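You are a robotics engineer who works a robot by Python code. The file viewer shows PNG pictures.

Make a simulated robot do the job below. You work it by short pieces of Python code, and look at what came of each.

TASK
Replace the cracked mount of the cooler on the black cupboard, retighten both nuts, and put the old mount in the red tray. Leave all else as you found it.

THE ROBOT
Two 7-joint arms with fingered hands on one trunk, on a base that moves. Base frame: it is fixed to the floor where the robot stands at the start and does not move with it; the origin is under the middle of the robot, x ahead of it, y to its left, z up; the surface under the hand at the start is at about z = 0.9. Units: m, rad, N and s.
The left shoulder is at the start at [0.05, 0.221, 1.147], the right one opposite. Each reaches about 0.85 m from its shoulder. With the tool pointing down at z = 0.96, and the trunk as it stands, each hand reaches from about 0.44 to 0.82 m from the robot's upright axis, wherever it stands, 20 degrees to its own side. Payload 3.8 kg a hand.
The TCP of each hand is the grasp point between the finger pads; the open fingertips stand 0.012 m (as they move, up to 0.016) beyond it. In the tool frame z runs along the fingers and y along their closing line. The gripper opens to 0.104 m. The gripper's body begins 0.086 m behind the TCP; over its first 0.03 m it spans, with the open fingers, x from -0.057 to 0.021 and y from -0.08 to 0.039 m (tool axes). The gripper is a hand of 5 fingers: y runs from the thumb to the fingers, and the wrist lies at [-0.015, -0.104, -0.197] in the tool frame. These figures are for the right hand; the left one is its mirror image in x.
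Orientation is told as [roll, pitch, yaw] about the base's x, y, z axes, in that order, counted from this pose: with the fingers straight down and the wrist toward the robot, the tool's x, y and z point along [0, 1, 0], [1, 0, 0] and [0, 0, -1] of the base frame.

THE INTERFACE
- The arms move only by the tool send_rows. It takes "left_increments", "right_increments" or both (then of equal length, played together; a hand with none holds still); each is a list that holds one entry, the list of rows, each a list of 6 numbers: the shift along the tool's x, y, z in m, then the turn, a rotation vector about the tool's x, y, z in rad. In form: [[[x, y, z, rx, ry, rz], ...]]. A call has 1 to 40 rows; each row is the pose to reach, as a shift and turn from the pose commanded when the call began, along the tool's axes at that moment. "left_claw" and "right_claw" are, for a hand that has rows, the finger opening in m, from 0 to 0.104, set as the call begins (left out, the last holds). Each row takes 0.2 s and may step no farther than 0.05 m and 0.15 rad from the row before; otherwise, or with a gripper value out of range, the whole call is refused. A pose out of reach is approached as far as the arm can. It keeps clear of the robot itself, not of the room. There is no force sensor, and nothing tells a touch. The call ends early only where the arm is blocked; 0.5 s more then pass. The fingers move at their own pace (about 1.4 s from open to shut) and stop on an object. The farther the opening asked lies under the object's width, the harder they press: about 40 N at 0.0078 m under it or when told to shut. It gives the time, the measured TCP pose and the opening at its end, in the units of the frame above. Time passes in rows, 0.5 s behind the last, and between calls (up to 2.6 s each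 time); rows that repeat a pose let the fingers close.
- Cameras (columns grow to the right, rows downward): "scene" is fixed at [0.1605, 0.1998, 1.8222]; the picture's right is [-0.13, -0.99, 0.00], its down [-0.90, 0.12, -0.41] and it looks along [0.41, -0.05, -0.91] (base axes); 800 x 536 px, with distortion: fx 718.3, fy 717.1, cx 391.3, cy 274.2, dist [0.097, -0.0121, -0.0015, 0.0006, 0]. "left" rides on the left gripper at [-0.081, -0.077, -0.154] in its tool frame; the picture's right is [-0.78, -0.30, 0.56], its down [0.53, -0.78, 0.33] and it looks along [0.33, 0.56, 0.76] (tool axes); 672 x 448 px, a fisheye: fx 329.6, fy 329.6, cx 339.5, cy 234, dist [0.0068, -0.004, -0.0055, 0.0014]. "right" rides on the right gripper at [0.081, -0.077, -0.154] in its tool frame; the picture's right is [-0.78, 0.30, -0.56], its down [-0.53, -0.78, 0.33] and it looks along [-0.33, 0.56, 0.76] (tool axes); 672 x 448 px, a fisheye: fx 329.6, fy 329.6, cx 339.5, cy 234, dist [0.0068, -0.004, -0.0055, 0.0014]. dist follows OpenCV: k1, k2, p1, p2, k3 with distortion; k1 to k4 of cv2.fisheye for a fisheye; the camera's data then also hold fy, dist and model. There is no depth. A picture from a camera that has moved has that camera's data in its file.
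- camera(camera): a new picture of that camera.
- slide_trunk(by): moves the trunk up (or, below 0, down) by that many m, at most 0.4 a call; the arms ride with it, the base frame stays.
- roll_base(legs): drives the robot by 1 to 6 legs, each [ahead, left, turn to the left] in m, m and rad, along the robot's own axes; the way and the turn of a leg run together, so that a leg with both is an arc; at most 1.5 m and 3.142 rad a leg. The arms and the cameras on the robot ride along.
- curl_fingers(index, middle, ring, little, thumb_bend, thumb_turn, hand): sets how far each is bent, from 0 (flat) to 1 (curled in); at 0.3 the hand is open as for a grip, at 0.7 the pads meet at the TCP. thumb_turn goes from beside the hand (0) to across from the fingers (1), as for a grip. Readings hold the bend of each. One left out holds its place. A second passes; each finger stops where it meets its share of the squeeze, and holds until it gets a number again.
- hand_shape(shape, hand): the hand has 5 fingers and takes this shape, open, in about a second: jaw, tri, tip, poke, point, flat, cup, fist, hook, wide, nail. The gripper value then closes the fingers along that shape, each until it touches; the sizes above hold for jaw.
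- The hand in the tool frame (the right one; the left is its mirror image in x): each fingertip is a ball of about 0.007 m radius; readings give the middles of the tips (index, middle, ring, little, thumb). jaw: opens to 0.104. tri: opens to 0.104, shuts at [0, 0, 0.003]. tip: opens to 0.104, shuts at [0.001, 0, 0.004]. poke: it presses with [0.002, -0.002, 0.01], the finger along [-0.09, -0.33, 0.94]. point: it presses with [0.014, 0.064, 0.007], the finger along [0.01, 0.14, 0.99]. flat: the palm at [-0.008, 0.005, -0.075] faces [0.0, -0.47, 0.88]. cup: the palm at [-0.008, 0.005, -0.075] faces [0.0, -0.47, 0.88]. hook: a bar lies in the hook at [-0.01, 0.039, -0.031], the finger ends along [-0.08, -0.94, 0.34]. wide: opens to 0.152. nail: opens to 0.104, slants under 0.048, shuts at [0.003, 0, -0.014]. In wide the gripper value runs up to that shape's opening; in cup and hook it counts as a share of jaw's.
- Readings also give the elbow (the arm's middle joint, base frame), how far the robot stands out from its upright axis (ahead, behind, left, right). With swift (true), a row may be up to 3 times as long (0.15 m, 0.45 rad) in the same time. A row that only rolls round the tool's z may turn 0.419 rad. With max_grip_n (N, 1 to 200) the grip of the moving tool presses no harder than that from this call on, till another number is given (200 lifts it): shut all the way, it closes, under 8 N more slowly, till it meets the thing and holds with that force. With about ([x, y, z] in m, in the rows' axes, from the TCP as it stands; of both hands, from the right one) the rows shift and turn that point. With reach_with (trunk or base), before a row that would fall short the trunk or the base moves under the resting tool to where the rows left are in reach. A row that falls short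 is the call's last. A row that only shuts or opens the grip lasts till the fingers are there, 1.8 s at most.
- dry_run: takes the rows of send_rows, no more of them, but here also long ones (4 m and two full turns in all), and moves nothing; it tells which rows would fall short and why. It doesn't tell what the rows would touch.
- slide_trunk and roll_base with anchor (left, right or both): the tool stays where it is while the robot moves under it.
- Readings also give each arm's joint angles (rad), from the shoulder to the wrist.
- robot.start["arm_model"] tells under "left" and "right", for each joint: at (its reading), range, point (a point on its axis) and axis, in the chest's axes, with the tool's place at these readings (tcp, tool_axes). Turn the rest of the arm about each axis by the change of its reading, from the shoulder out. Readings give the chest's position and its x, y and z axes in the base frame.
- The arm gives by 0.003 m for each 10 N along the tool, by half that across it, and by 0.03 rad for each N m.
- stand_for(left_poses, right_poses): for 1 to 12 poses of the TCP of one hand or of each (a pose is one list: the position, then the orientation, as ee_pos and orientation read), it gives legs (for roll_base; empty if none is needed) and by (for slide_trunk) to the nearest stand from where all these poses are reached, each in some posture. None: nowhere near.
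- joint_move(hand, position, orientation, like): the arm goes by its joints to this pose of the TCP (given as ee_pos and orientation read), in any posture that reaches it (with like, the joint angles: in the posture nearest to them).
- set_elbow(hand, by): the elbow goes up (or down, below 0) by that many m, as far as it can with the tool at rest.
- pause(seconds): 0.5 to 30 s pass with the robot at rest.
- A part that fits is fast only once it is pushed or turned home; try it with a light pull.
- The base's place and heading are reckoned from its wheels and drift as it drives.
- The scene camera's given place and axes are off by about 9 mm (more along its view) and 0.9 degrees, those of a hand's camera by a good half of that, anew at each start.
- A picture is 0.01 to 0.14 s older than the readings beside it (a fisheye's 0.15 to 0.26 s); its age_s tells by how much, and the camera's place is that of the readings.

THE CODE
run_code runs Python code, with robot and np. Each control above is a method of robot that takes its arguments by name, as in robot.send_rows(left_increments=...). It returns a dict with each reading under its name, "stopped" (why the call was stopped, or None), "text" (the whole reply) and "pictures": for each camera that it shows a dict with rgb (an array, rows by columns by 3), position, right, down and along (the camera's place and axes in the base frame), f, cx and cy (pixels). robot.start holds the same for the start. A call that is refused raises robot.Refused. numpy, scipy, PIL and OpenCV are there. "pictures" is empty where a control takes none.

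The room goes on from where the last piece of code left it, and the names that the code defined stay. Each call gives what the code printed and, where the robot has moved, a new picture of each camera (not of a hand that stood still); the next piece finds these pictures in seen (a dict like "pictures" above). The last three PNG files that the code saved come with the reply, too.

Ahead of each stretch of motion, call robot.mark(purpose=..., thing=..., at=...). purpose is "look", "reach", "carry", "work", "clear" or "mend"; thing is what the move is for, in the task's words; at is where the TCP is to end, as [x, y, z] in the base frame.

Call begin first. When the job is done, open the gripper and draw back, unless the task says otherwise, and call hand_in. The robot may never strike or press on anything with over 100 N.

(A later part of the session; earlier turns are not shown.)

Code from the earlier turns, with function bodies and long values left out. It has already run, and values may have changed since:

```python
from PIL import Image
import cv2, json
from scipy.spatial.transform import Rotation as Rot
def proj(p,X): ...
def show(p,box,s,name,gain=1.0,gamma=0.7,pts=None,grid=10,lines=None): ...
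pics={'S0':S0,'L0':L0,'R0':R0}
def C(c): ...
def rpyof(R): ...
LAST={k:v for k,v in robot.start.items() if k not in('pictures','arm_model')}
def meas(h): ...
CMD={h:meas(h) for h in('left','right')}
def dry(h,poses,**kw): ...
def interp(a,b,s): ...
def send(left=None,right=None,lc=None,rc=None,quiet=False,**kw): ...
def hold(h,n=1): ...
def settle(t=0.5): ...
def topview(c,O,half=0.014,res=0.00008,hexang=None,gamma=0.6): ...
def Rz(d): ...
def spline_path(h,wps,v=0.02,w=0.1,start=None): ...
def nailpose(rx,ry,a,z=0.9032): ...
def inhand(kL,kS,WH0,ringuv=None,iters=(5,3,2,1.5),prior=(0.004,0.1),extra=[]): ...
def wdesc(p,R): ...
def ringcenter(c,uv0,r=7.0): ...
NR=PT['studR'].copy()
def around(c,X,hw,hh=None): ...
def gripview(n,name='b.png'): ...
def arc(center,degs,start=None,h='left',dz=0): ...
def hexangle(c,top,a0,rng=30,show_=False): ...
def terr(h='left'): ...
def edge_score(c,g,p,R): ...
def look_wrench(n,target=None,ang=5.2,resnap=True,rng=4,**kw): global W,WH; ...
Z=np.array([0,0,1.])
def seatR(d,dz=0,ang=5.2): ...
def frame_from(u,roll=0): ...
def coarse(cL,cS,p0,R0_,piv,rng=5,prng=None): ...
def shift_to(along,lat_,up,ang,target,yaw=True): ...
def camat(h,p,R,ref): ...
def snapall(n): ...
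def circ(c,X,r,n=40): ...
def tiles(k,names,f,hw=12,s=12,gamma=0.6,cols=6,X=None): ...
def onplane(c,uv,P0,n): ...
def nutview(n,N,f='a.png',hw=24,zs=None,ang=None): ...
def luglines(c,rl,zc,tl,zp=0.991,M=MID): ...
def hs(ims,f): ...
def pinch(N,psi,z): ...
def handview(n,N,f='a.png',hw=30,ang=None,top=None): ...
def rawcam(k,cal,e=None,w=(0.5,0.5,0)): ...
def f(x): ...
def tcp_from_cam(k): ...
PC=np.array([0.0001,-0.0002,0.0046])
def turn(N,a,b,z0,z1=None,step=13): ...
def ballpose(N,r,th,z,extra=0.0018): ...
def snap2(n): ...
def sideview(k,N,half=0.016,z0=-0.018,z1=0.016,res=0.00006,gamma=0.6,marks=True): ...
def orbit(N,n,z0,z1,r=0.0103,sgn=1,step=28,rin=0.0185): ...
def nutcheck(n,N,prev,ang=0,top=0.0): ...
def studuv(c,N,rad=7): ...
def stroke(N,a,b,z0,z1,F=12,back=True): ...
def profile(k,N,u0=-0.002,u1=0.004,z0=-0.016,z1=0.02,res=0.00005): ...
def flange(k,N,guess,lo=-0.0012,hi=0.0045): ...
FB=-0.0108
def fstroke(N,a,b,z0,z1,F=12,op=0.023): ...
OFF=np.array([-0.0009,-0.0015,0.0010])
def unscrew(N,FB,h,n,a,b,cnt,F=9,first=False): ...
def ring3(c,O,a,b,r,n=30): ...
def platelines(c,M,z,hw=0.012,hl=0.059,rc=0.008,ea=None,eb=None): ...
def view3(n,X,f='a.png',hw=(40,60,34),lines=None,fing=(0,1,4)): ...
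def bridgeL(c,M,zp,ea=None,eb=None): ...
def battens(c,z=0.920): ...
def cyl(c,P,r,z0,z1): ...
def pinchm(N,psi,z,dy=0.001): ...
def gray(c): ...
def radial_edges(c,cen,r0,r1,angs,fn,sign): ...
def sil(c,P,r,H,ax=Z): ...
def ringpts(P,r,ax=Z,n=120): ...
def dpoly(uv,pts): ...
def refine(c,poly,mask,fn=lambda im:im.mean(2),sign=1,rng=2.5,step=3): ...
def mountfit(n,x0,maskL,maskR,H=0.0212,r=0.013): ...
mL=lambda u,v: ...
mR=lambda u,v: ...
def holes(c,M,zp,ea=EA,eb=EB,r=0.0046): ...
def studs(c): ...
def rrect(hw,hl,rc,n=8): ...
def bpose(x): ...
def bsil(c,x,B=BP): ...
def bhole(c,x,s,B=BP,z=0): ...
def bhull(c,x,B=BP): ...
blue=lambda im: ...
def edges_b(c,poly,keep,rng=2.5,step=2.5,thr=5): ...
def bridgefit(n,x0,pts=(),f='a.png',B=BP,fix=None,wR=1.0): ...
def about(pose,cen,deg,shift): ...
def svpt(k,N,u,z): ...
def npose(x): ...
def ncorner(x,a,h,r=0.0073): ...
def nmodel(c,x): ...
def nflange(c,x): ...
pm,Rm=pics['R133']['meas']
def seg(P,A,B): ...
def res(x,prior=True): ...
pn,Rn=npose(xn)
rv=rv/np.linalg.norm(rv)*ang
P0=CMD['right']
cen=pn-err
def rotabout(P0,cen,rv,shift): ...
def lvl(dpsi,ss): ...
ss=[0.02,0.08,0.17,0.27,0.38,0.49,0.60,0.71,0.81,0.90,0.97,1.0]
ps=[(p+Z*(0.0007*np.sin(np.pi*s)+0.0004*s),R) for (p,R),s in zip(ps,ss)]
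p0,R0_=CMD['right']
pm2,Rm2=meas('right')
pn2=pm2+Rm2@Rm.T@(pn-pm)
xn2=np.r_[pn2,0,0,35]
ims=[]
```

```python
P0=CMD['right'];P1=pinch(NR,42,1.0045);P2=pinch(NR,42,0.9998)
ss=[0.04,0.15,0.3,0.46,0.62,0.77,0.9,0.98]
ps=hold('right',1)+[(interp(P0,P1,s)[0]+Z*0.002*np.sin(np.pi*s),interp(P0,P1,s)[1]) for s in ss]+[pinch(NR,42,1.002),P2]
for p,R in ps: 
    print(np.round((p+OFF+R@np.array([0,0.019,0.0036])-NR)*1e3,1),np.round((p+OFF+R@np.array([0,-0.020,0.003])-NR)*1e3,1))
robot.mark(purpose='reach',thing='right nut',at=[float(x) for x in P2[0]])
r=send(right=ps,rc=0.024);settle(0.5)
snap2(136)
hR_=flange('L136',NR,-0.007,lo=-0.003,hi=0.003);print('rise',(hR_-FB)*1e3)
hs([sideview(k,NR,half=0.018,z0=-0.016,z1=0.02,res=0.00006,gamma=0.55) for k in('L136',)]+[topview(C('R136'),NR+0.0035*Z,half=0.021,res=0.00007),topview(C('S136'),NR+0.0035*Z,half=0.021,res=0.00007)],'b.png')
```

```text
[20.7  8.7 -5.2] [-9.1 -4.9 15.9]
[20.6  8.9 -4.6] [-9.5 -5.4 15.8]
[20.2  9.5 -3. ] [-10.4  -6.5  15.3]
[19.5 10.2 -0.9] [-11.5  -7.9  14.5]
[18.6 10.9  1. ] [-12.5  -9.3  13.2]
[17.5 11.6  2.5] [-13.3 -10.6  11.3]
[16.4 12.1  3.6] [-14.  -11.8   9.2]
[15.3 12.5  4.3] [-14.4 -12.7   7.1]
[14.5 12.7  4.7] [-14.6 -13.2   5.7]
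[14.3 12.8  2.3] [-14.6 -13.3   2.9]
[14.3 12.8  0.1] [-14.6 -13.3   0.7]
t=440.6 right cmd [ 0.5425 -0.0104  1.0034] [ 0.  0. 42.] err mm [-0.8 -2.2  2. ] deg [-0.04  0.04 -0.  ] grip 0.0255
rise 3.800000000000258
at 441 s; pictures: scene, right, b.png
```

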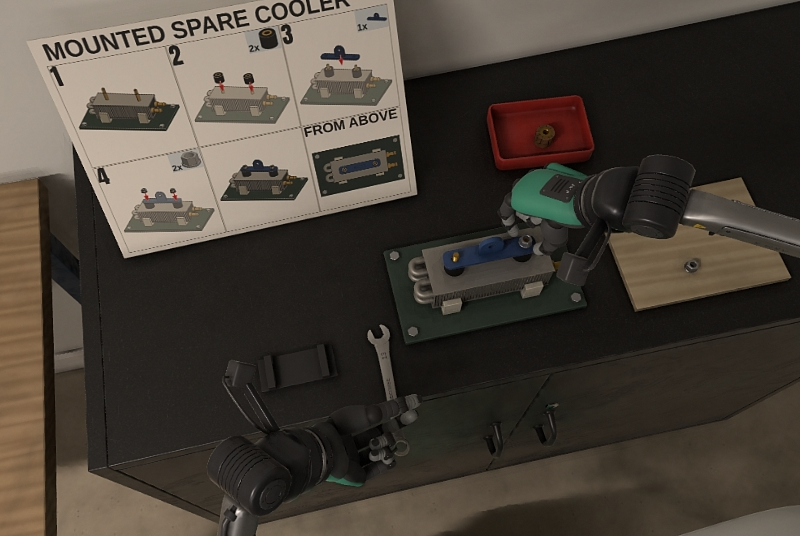

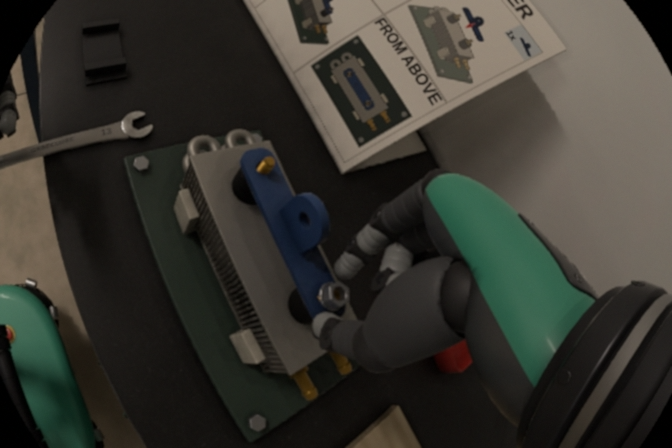

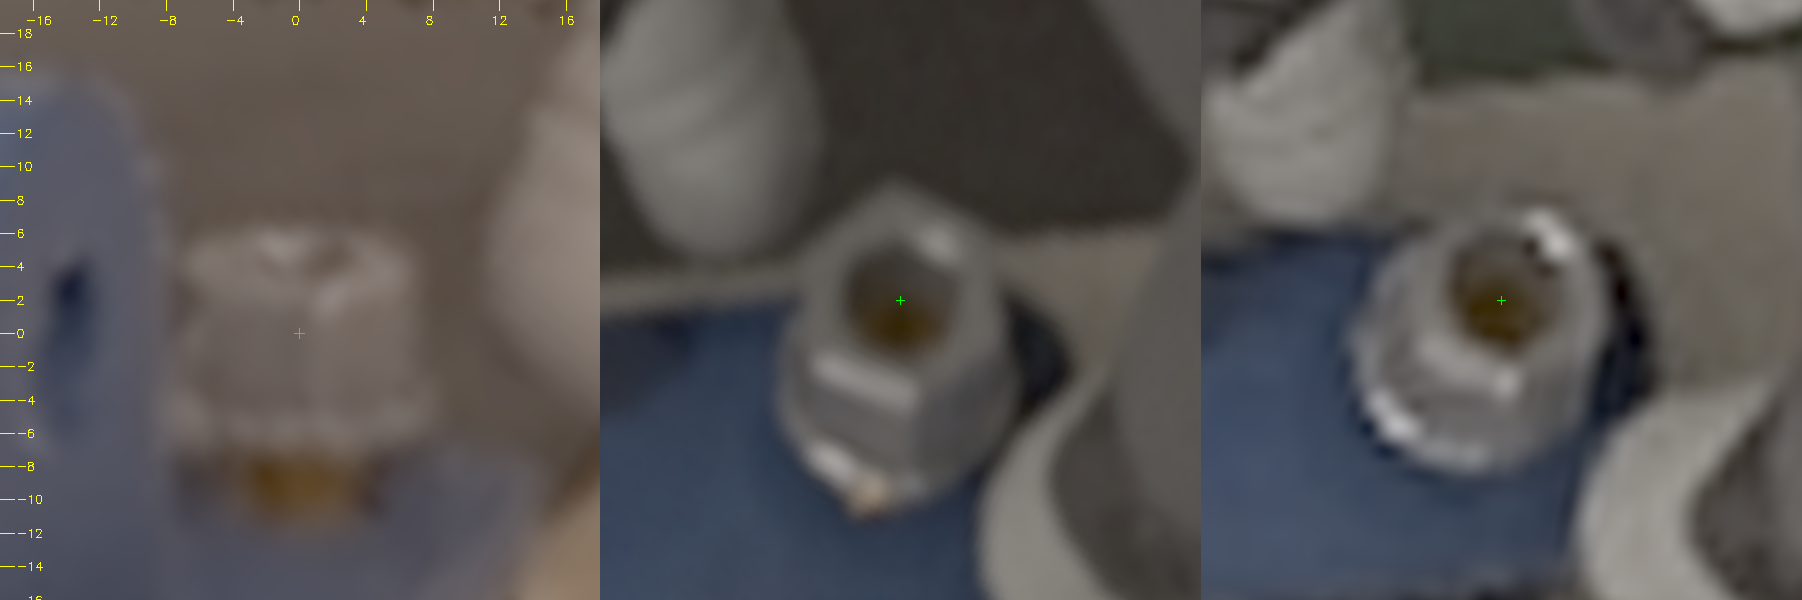

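```python
robot.mark(purpose='work',thing='right nut, screwed down by the fingers',at=[float(x) for x in pinch(NR,-60,0.9985)[0]])
r=send(right=hold('right',1)+turn(NR,42,-60,0.9998,0.9984,step=17),rc=0.0,max_grip_n=9)
snap2(137)
def rep(n,N,FB_,g):
    h=flange(f'L{n}',N,g,lo=-0.002,hi=0.001);e=(meas('right')[0]-CMD['right'][0])*1e3
    print(n,LAST['t'],'rise %.2f'%((h-FB_)*1e3),LAST['right_grip_width'],np.round(e,1),np.round(np.array(LAST['right_fingertips'])[[0,4],1],4));return h
hR_=rep(137,NR,FB,hR_)
hs([sideview(k,NR,half=0.018,z0=-0.016,z1=0.02,res=0.00006,gamma=0.55) for k in('L137',)]+[topview(C('R137'),NR+0.0035*Z,half=0.021,res=0.00007),topview(C('S137'),NR+0.0035*Z,half=0.021,res=0.00007)],'b.png')
```

```text
t=443.9 right cmd [ 0.5423 -0.0107  1.002 ] [  0.   0. -60.] err mm [-1.8 -3.1  2.6] deg [ 0.01 -0.13 -0.16] grip 0.0065
137 443.9 rise 2.70 0.0065 [-1.8 -3.1  2.6] [ 0.0094 -0.0121]
at 444 s; pictures: scene, right, b.png
```

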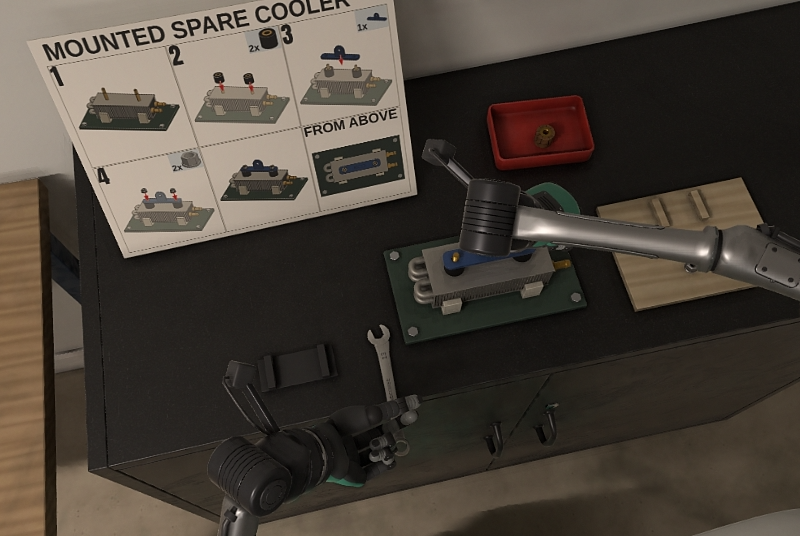

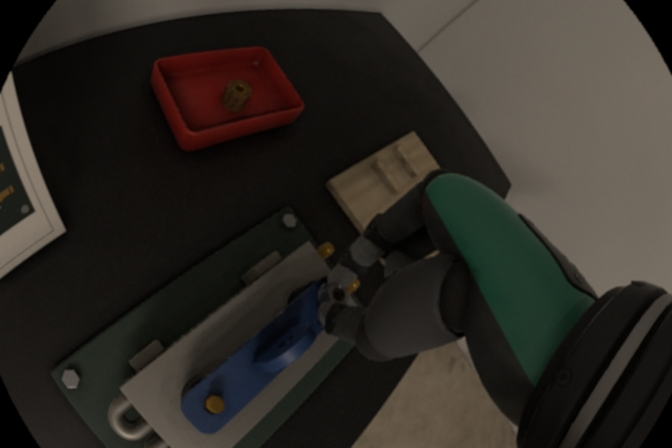

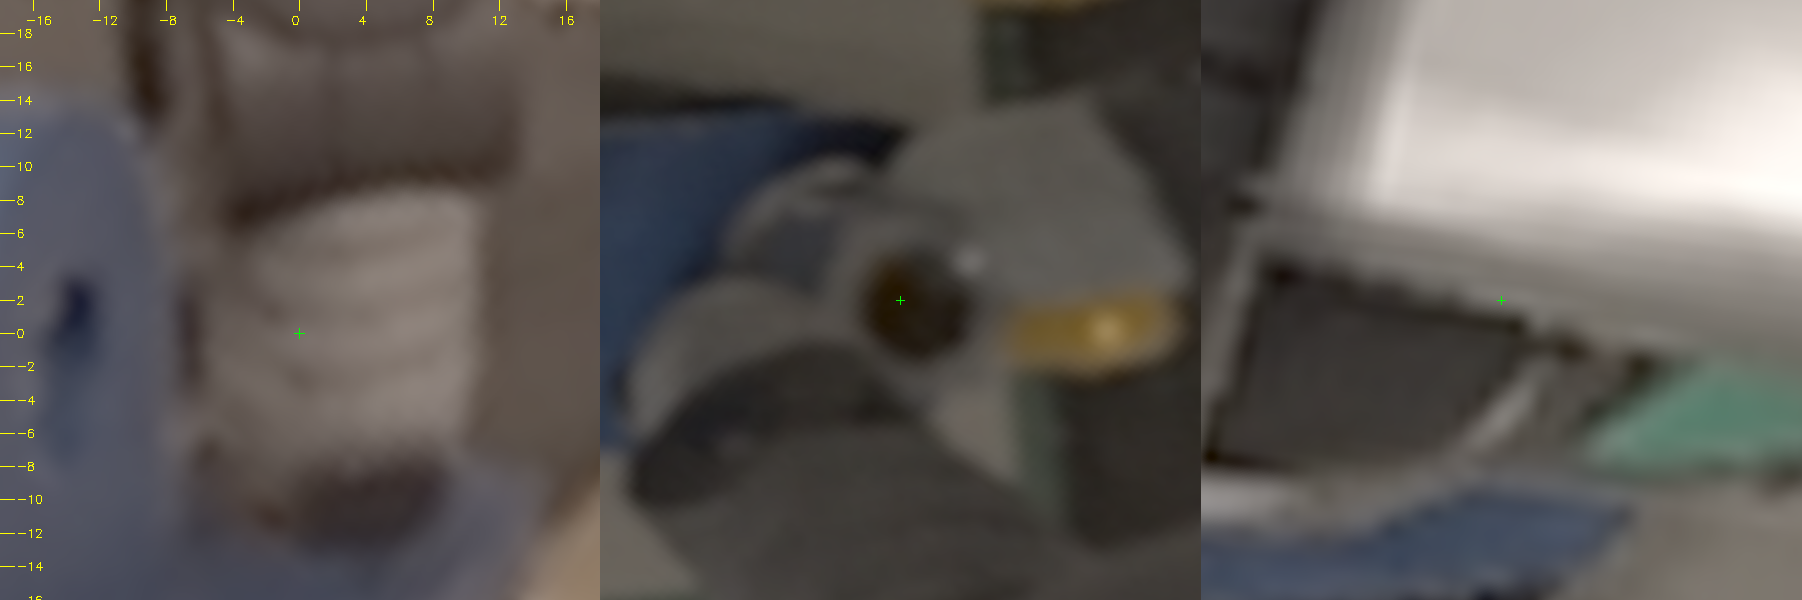

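```python
def ret(N,a,z0,op=0.023):
    p0=np.degrees(rpyof(CMD['right'][1]))[2];zc=(CMD['right'][0]+OFF+CMD['right'][1]@PC)[2];s=np.sign(a-p0)
    zm=z0+np.clip(zc-z0,-0.001,0.001)
    return send(right=hold('right',1)+[pinch(N,p0+s*7,zm)]+turn(N,p0+s*7,a,zm,z0,step=23),rc=op,quiet=True)
def go(N,a,b,z0,z1,F=9):
    return send(right=hold('right',1)+turn(N,a,b,z0,z1,step=17),rc=0.0,max_grip_n=F,quiet=True)
def pic(n,N,top,prev=None):
    hs([sideview(k,N,half=0.016,z0=-0.016,z1=0.012,res=0.00006,gamma=0.55) for k in(f'L{prev or n-1}',f'L{n}')]+[topview(C(f'R{n}'),N+top*Z,half=0.0163,res=0.00007)],'b.png')
r=ret(NR,50,0.9995);snap2(138)
hR_=rep(138,NR,FB,-0.007);print('hex',hexangle(C('R136'),NR+0.0035*Z,5),hexangle(C('R138'),NR+0.003*Z,5))
pic(138,NR,0.003,136)
```

```text
138 446.8 rise 3.55 0.0242 [-1.6 -2.   1.1] [ 0.019  -0.0204]
hex 8.0 34.0
at 447 s; pictures: scene, right, b.png
```

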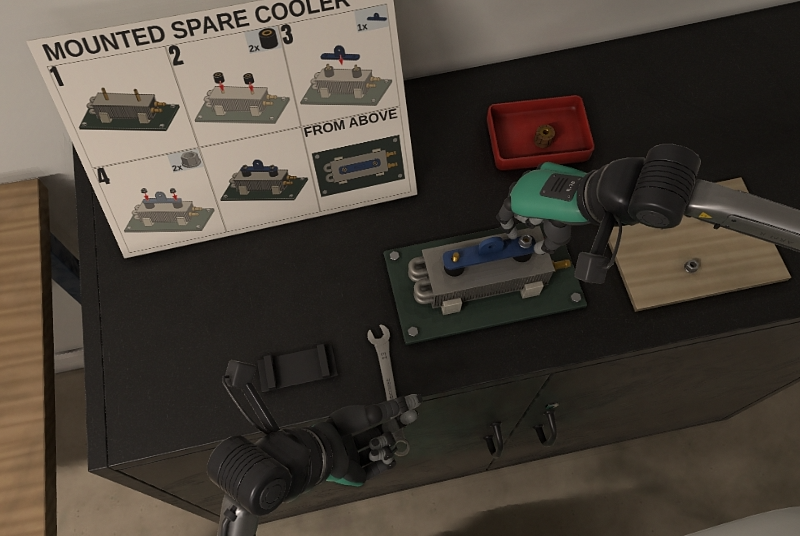

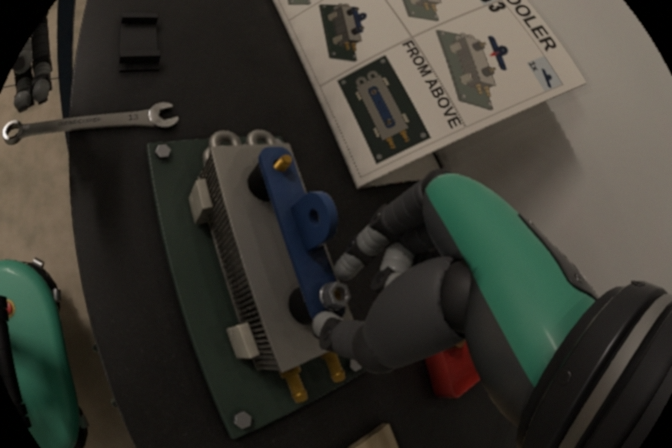

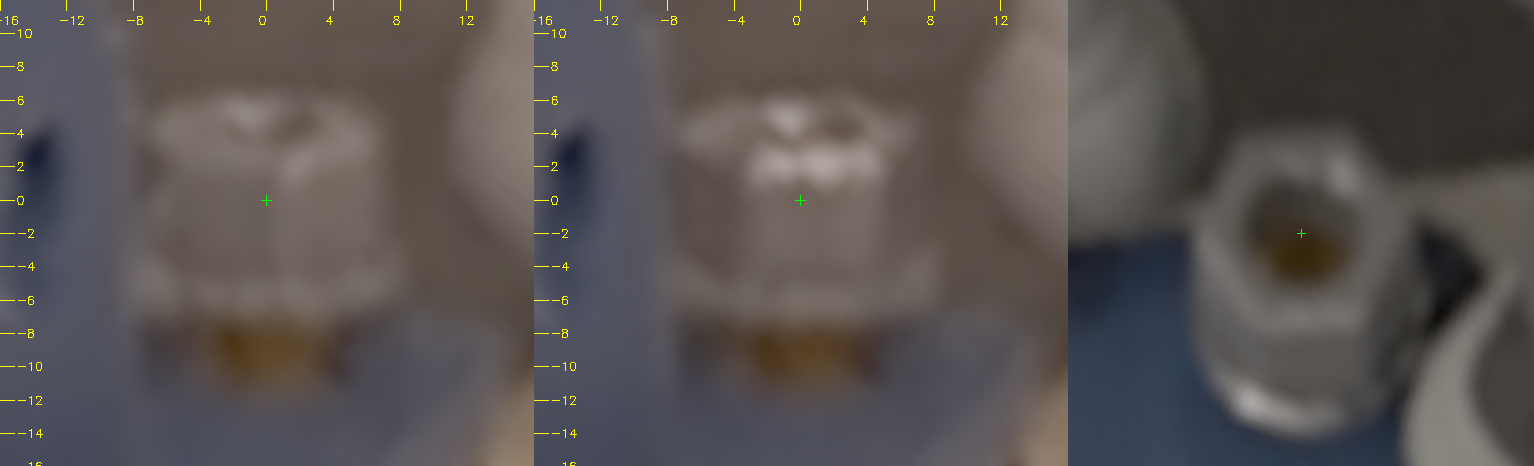

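```python
def screw(N,FB_,h,n,a,b,cnt,F=9,stoprise=0.0005):
    for i in range(cnt):
        rise=h-FB_;z0=max(0.9984,0.9960+rise);z1=max(0.9982,z0-0.0008)
        r=go(N,a,b,z0,z1,F);w=r['right_grip_width'];e=(meas('right')[0]-CMD['right'][0])*1e3;ty=np.array(r['right_fingertips'])[[0,4],1]
        print('   end of stroke: width',w,'tips',np.round(ty*1e3,1),'err',np.round(e,1))
        ret(N,a,max(0.9984,z0-0.0004));n+=1;snap2(n)
        h2=flange(f'L{n}',N,h,lo=-0.0015,hi=0.0008)
        print(n,LAST['t'],'rise %.2f step %.2f'%((h2-FB_)*1e3,(h2-h)*1e3),'hex',hexangle(C(f'R{n}'),N+(h2-FB_-0.0005)*Z,30))
        d=h-h2;h=h2
        if d<0.00015 or e[2]>4.5 or ty[0]-ty[1]<0.018 or h-FB_<stoprise: break
    return h,n
hR_,n=screw(NR,FB,hR_,138,50,-60,3)
pic(n,NR,hR_-FB-0.0005,138)
```

```text
end of stroke: width 0.0099 tips [ 10.4 -12.1] err [-2.  -2.7  2.9]
139 452.9 rise 3.20 step -0.35 hex 4.0
   end of stroke: width 0.0091 tips [ 10.5 -12.7] err [-0.5 -2.9  3.6]
140 458.8 rise 2.65 step -0.55 hex 12.0
   end of stroke: width 0.0109 tips [ 10.7 -12.7] err [-0.9 -2.4  1.9]
141 464.9 rise 2.30 step -0.35 hex 44.0
at 465 s; pictures: scene, b.png
```

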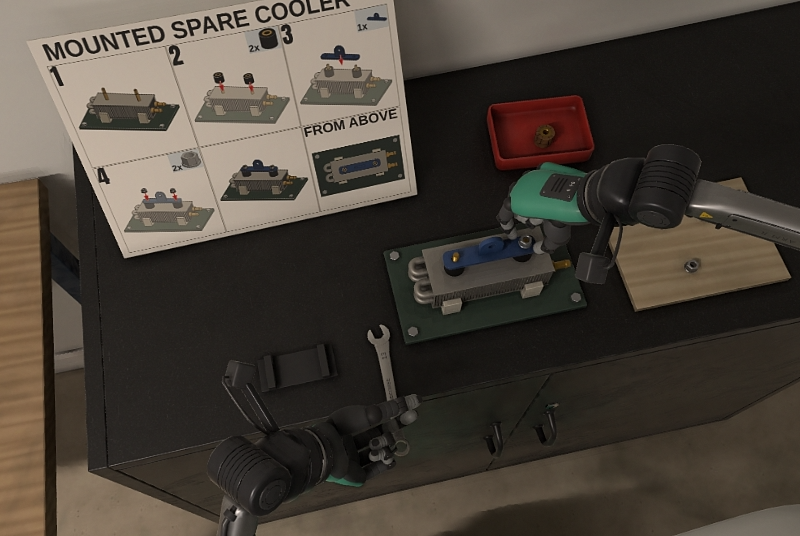

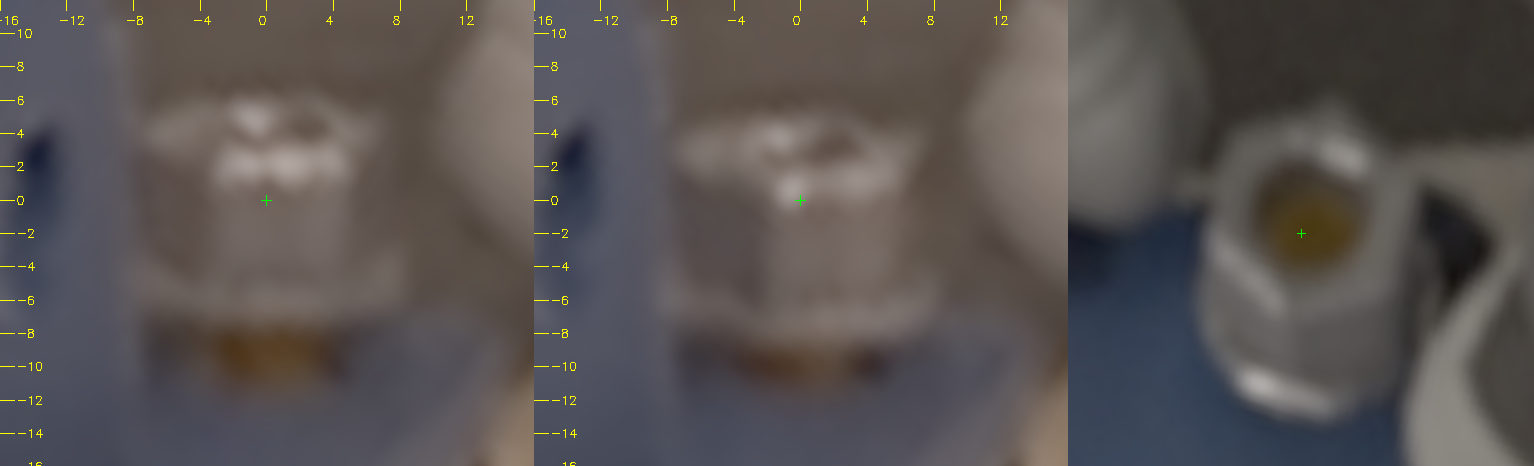

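```python
hR_,n=screw(NR,FB,hR_,n,50,-60,5,stoprise=0.0004)
pic(n,NR,hR_-FB-0.0005,141)
```

```text
end of stroke: width 0.0076 tips [ 10.  -12.7] err [-1.5 -2.3  2.7]
142 470.5 rise 2.20 step -0.10 hex 30.0
at 471 s; pictures: scene, b.png
```

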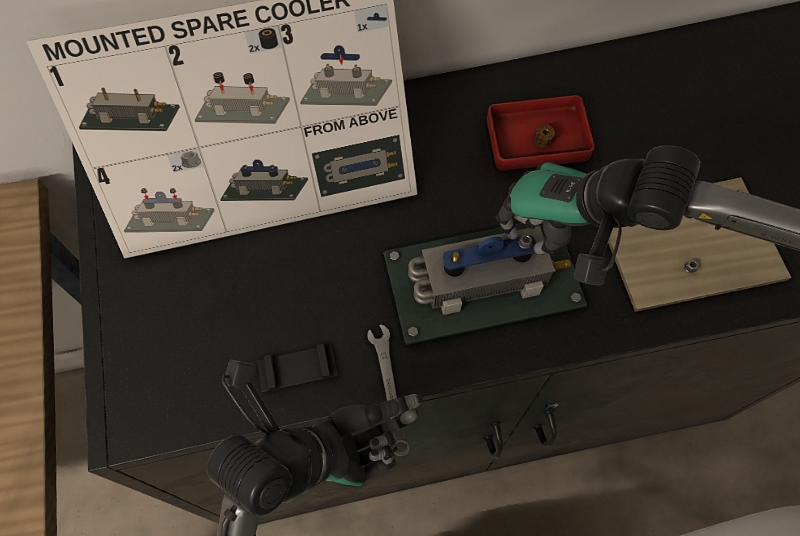

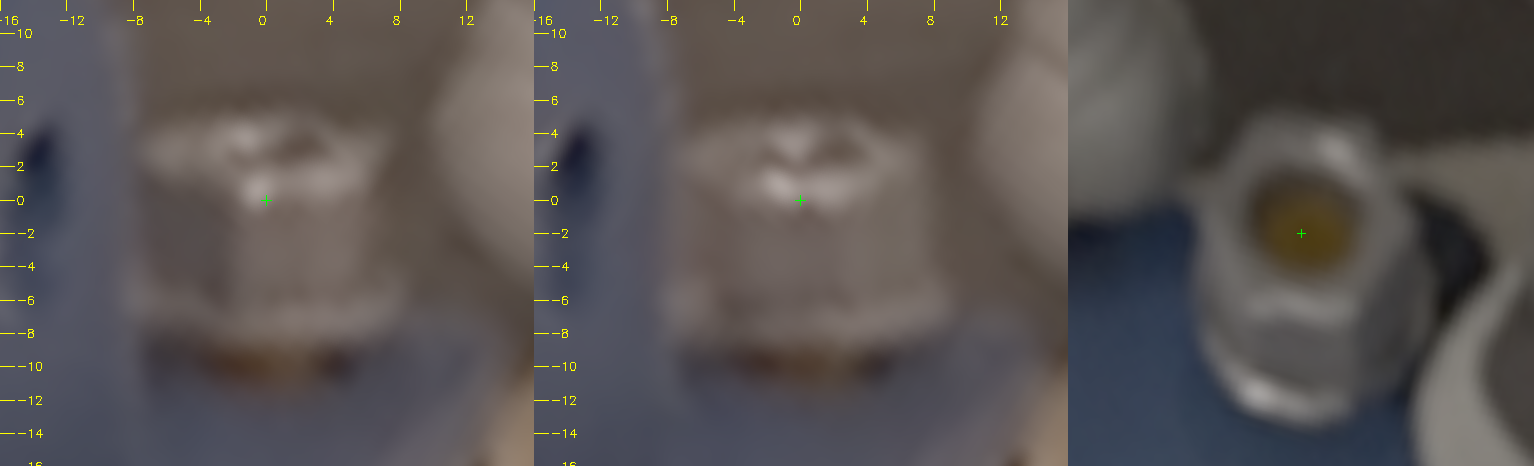

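```python
def drift(k,ref='L136',box=(520,215,565,300)):
    a=pics[ref]['f32'].mean(2).astype(np.float32);b=pics[k]['f32'].mean(2).astype(np.float32);x0,y0,x1,y1=box
    m=np.zeros(a.shape,np.uint8);m[y0:y1,x0:x1]=255
    W_=np.eye(2,3,dtype=np.float32);W_[0,2]=x0;W_[1,2]=y0
    cc,W_=cv2.findTransformECC(a[y0:y1,x0:x1],b,W_,cv2.MOTION_TRANSLATION,(3,100,1e-6),None,1)
    return W_[:,2]-[x0,y0],cc
def dz_of(k,N,ref='L136',box=(520,215,565,300)):
    d,cc=drift(k,ref,box);c=C(k);v=N-c['position'];v[2]=0;v/=np.linalg.norm(v);e=np.array([v[1],-v[0],0])
    J=np.c_[proj(c,N+1e-3*e)[0]-proj(c,N)[0],proj(c,N+1e-3*Z)[0]-proj(c,N)[0]];return np.linalg.solve(J,d)[1]*1e-3
for k in range(136,143):
    if k!=137: print(k,round(dz_of(f'L{k}',NR)*1e3,2),round((flange(f'L{k}',NR,-0.0075,lo=-0.002,hi=0.001)-dz_of(f'L{k}',NR)-FB)*1e3,2))
print([ (k,round(dz_of(f'L{k}',NR)*1e3,2)) for k in (71,72,73,74)])
def screw(N,FB_,h,n,a,b,cnt,F=9,stoprise=0.0005,ref='L136',box=(520,215,565,300)):
    for i in range(cnt):
        rise=h-FB_;z0=max(0.9984,0.9960+rise);z1=max(0.9982,z0-0.0008)
        r=go(N,a,b,z0,z1,F);w=r['right_grip_width'];e=(meas('right')[0]-CMD['right'][0])*1e3;ty=np.array(r['right_fingertips'])[[0,4],1]
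        print('   end of stroke: width',w,'tips',np.round(ty*1e3,1),'err',np.round(e,1))
        ret(N,a,max(0.9984,z0-0.0004));n+=1;snap2(n);dz=dz_of(f'L{n}',N,ref,box)
        h2=flange(f'L{n}',N,h+dz,lo=-0.0012,hi=0.0006)-dz
        print(n,LAST['t'],'rise %.2f step %.2f'%((h2-FB_)*1e3,(h2-h)*1e3),'hex',hexangle(C(f'R{n}'),N+(h2-FB_-0.0005)*Z,30),'drift %.2f'%(dz*1e3))
        d=h-h2;h=h2
        if d<0.00012 or e[2]>4.5 or ty[0]-ty[1]<0.018 or h-FB_<stoprise: break
    return h,n
hR_=flange('L142',NR,-0.0085,lo=-0.002,hi=0.001)-dz_of('L142',NR)
hR_,n=screw(NR,FB,hR_,n,50,-60,4,stoprise=0.0004)
pic(n,NR,hR_-FB-0.0005,142)
```

```text
136 0.0 3.8
138 -0.04 3.59
139 -0.08 3.28
140 -0.12 2.77
141 -0.01 2.31
142 0.1 2.1
[(71, np.float64(1.17)), (72, np.float64(0.82)), (73, np.float64(0.94)), (74, np.float64(0.44))]
   end of stroke: width 0.0134 tips [ 11.3 -10. ] err [-1.2 -1.2  1.3]
143 476.9 rise 1.73 step -0.37 hex 40.0 drift 0.02
   end of stroke: width 0.0064 tips [  9.5 -13. ] err [-1.1 -1.6  1.5]
144 482.7 rise 1.48 step -0.25 hex 4.0 drift -0.03
   end of stroke: width 0.0119 tips [ 11.9 -13.1] err [-1.2 -1.2  1.2]
145 488.6 rise 1.12 step -0.37 hex 46.0 drift -0.07
   end of stroke: width 0.0112 tips [ 12.  -13.3] err [-2.3 -2.7  1.5]
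146 494.5 rise 0.85 step -0.26 hex 43.0 drift -0.25
at 495 s; pictures: scene, b.png
```

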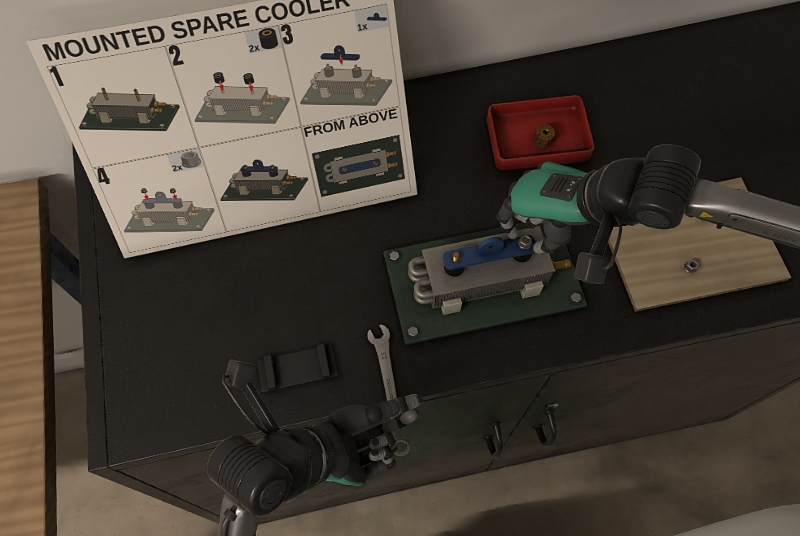

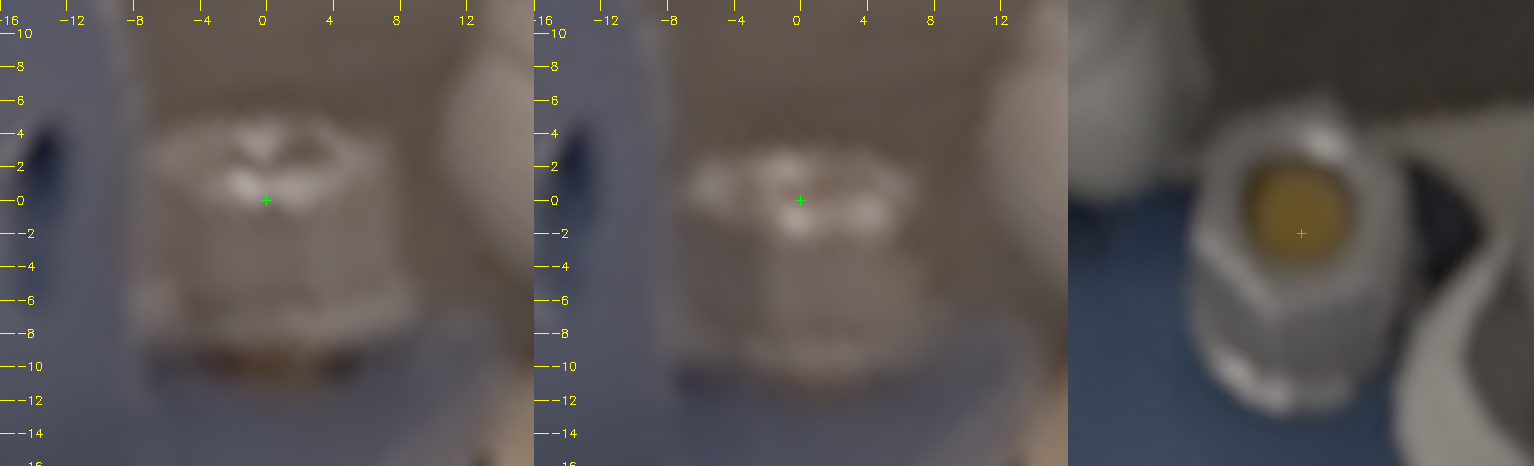

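```python
for k in list(range(68,84)):
    if f'L{k}' in pics:
        try:
            dz=dz_of(f'L{k}',NR,box=(500,160,545,215));dz2=dz_of(f'L{k}',NR)
            print(k,round(dz*1e3,2),round(dz2*1e3,2),round((flange(f'L{k}',NR,-0.0108,lo=-0.0015,hi=0.006)-dz-FB)*1e3,2))
        except Exception as e: print(k,e)
for k in(143,144,145,146):
    dz=dz_of(f'L{k}',NR,box=(500,160,545,215));print(k,round(dz*1e3,2),round((flange(f'L{k}',NR,-0.0108,lo=-0.0015,hi=0.004)-dz-FB)*1e3,2))
hs([sideview(k,NR,half=0.016,z0=-0.016,z1=0.012,res=0.00006,gamma=0.55) for k in('L71','L72','L146')],'a.png')
```

```text
68 OpenCV(4.12.0) /io/opencv/modules/video/src/ecc.cpp:589: error: (-7:Iterations do not converge) The algorithm stopped before its convergence. The correlation is going to be minimized. Images may be uncorrelated or non-overlapped in function 'findTransformECC'

69 OpenCV(4.12.0) /io/opencv/modules/video/src/ecc.cpp:589: error: (-7:Iterations do not converge) The algorithm stopped before its convergence. The correlation is going to be minimized. Images may be uncorrelated or non-overlapped in function 'findTransformECC'

70 OpenCV(4.12.0) /io/opencv/modules/video/src/ecc.cpp:589: error: (-7:Iterations do not converge) The algorithm stopped before its convergence. The correlation is going to be minimized. Images may be uncorrelated or non-overlapped in function 'findTransformECC'

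71 1.19 1.17 0.01
72 0.85 0.82 0.75
73 0.91 0.94 1.14
74 0.47 0.44 0.33
75 0.31 0.34 0.79
76 0.42 0.4 1.18
77 0.56 0.56 1.39
78 0.51 0.54 1.84
79 0.2 0.25 2.15
80 0.47 0.52 2.63
81 0.4 0.44 3.2
82 0.56 0.56 3.34
83 0.01 0.16 5.94
143 -0.03 1.78
144 0.01 1.44
145 -0.06 1.11
146 -0.34 0.94
at 495 s; pictures: a.png
```

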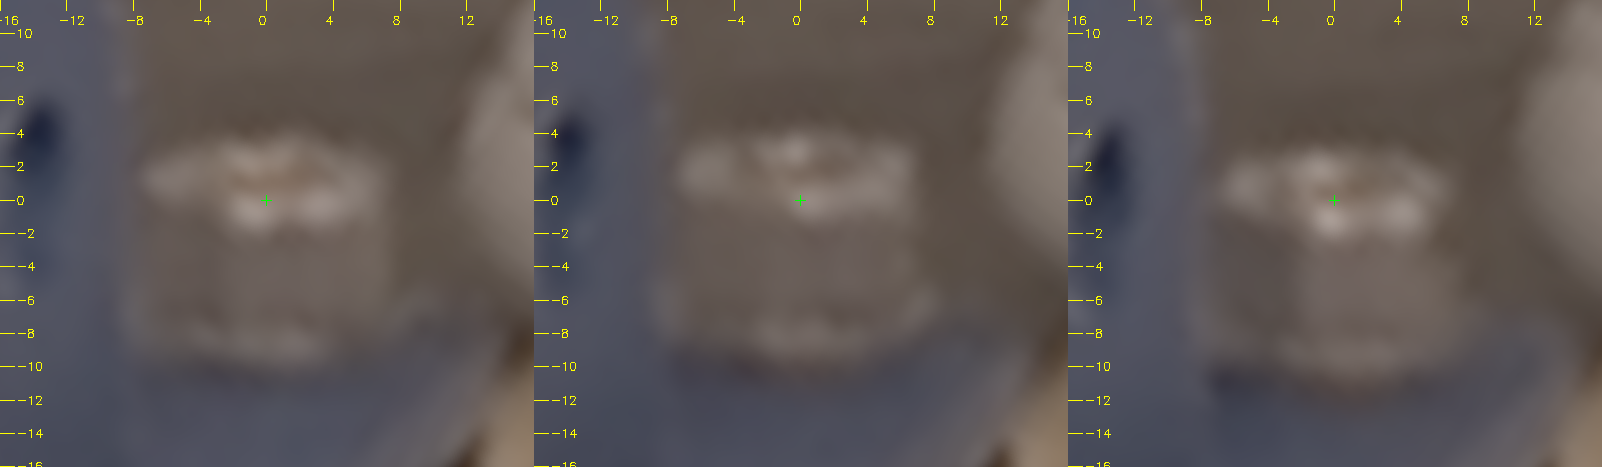

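```python
hR_,n=screw(NR,FB,hR_,n,50,-60,3,stoprise=-0.0002)
pic(n,NR,hR_-FB-0.0005,146)
```

```text
end of stroke: width 0.0107 tips [ 11.6 -11.9] err [-1.4 -2.4  1.3]
147 500.7 rise 0.43 step -0.42 hex 42.0 drift -0.13
   end of stroke: width 0.0097 tips [ 10.3 -13.4] err [-1.5 -2.9  1.4]
148 506.2 rise 0.04 step -0.39 hex 41.0 drift 0.11
   end of stroke: width 0.0079 tips [ 11.2 -12.7] err [-1.3 -2.7  1.8]
149 512.0 rise -0.30 step -0.35 hex 46.0 drift 0.00
at 512 s; pictures: scene, right, b.png
```

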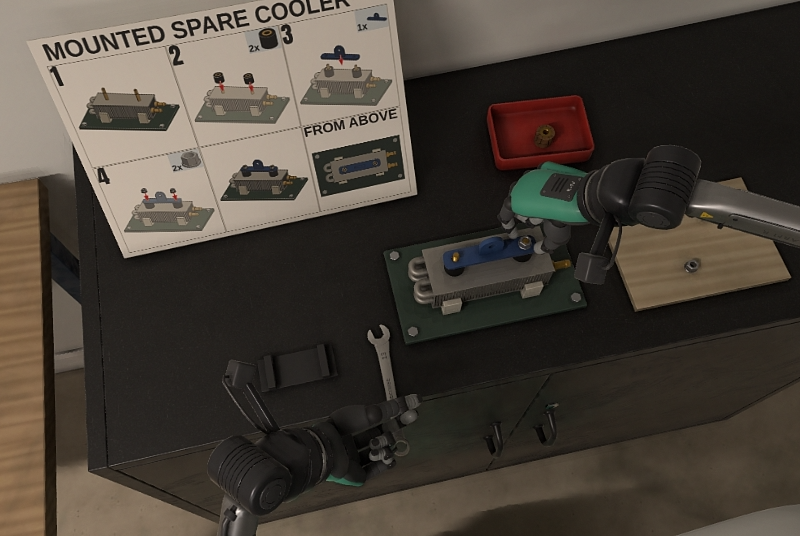

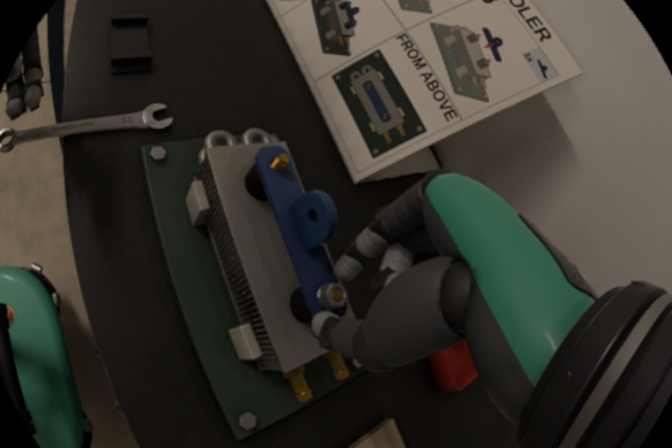

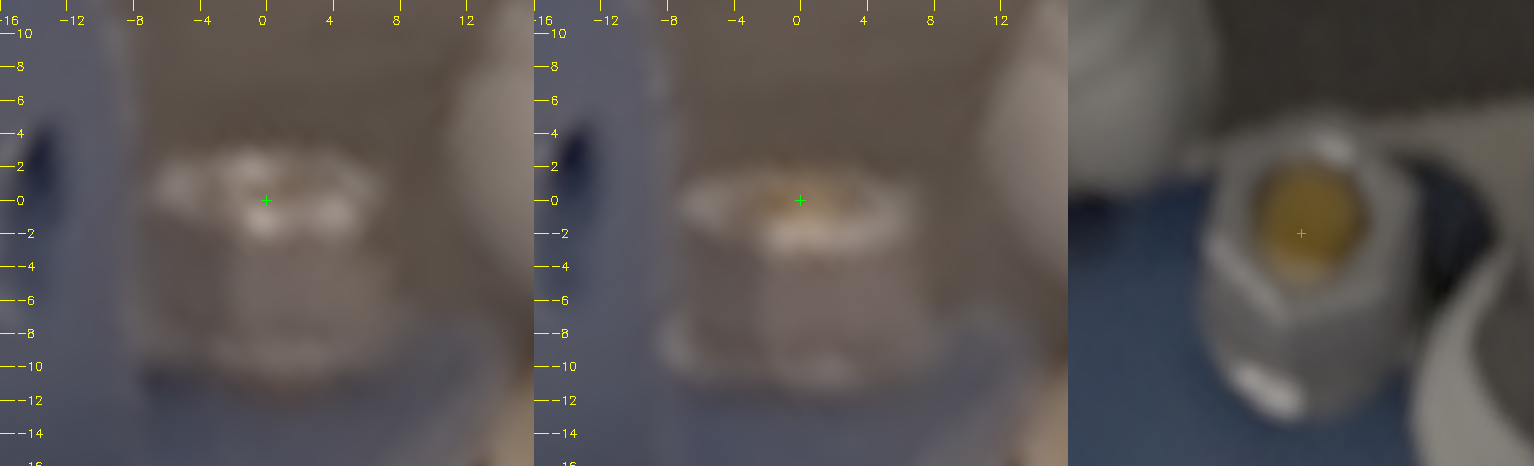

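```python
r=go(NR,50,-60,0.9984,0.9982,9);print(r['right_grip_width'],np.round(np.array(r['right_fingertips'])[[0,4]],4),np.round((meas('right')[0]-CMD['right'][0])*1e3,1),np.round(np.degrees(r['right_orientation']),1))
snap2(150)
hs([topview(C(f'R{k}'),NR,half=0.021,res=0.00007) for k in(137,150)],'b.png')
```

```text
0.0087 [[ 0.0021  0.0045  0.0021]
 [ 0.0003 -0.0084  0.0008]] [-0.3 -4.3  6.2] [  0.1  -0.1 -60.4]
at 515 s; pictures: scene, right, b.png
```

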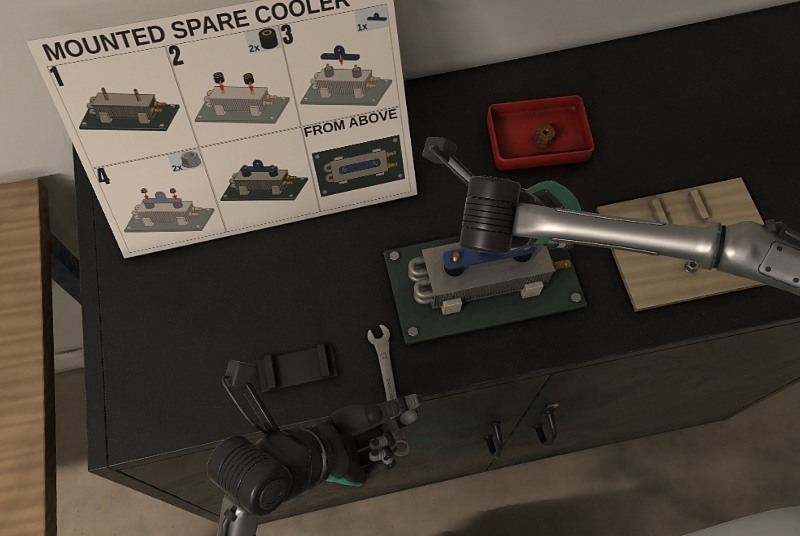

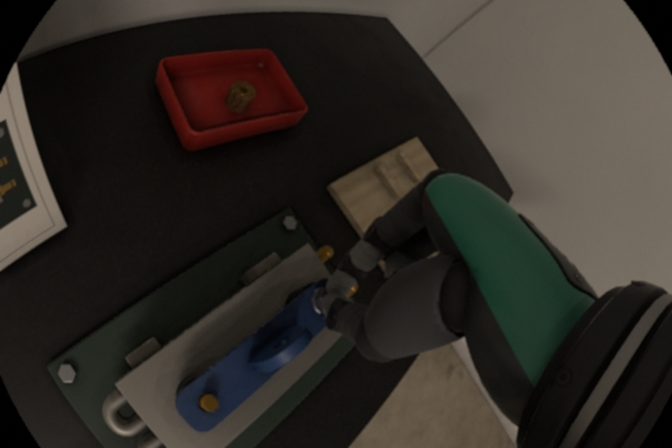

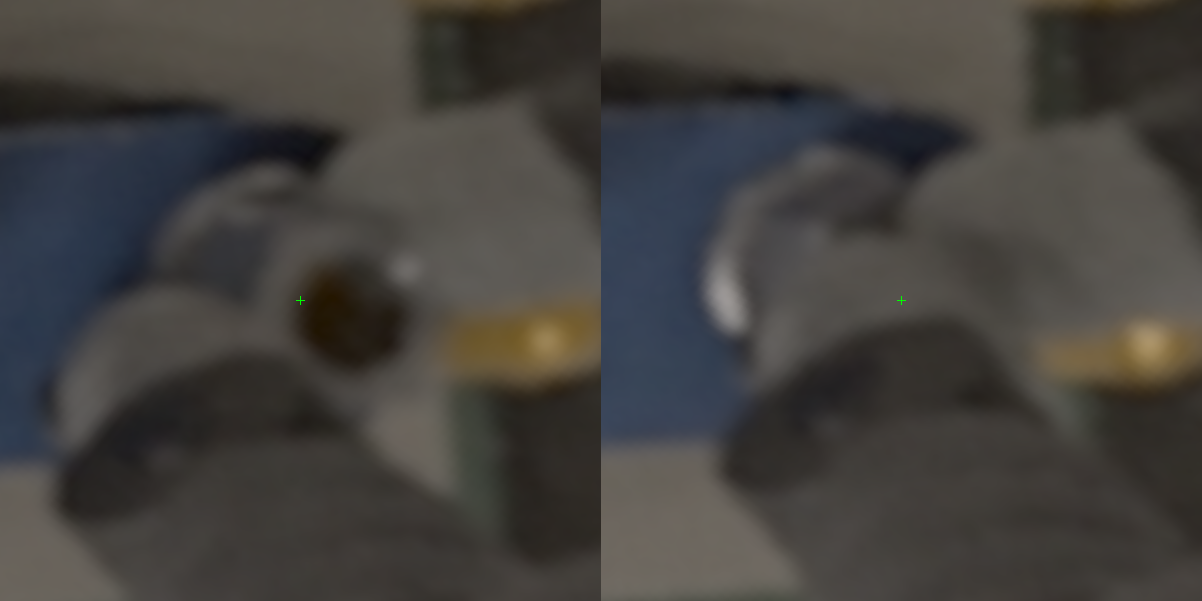

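```python
robot.mark(purpose='clear',thing='right nut',at=[float(x) for x in pinch(NR,5,1.022)[0]])
ps=[pinch(NR,-60,1.003),pinch(NR,-59,1.008),pinch(NR,-55,1.011)]+[pinch(NR-[0,0.006*s*s,0],-55+60*s,1.011+0.012*s) for s in np.array([1,2,3,4,5,6,7,7.7,8])/8]
r=send(right=ps,rc=0.024);settle(0.5)
snap2(151);dz=dz_of('L151',NR,box=(500,160,545,215))
print('rise',(flange('L151',NR,FB-0.0003+dz,lo=-0.0012,hi=0.0008)-dz-FB)*1e3,dz,'hex',hexangle(C('R151'),NR-0.0005*Z,30),hexangle(C('S151'),NR-0.0005*Z,30))
pic(151,NR,-0.0005,149)
```

```text
t=517.6 right cmd [ 0.5425 -0.0165  1.0266] [0. 0. 5.] err mm [-2.2 -3.1  0.9] deg [ 0.02 -0.17  0.04] grip 0.0236
rise -0.632688369282269 -6.731163071760123e-05 hex 54.0 50.0
at 518 s; pictures: scene, right, b.png
```

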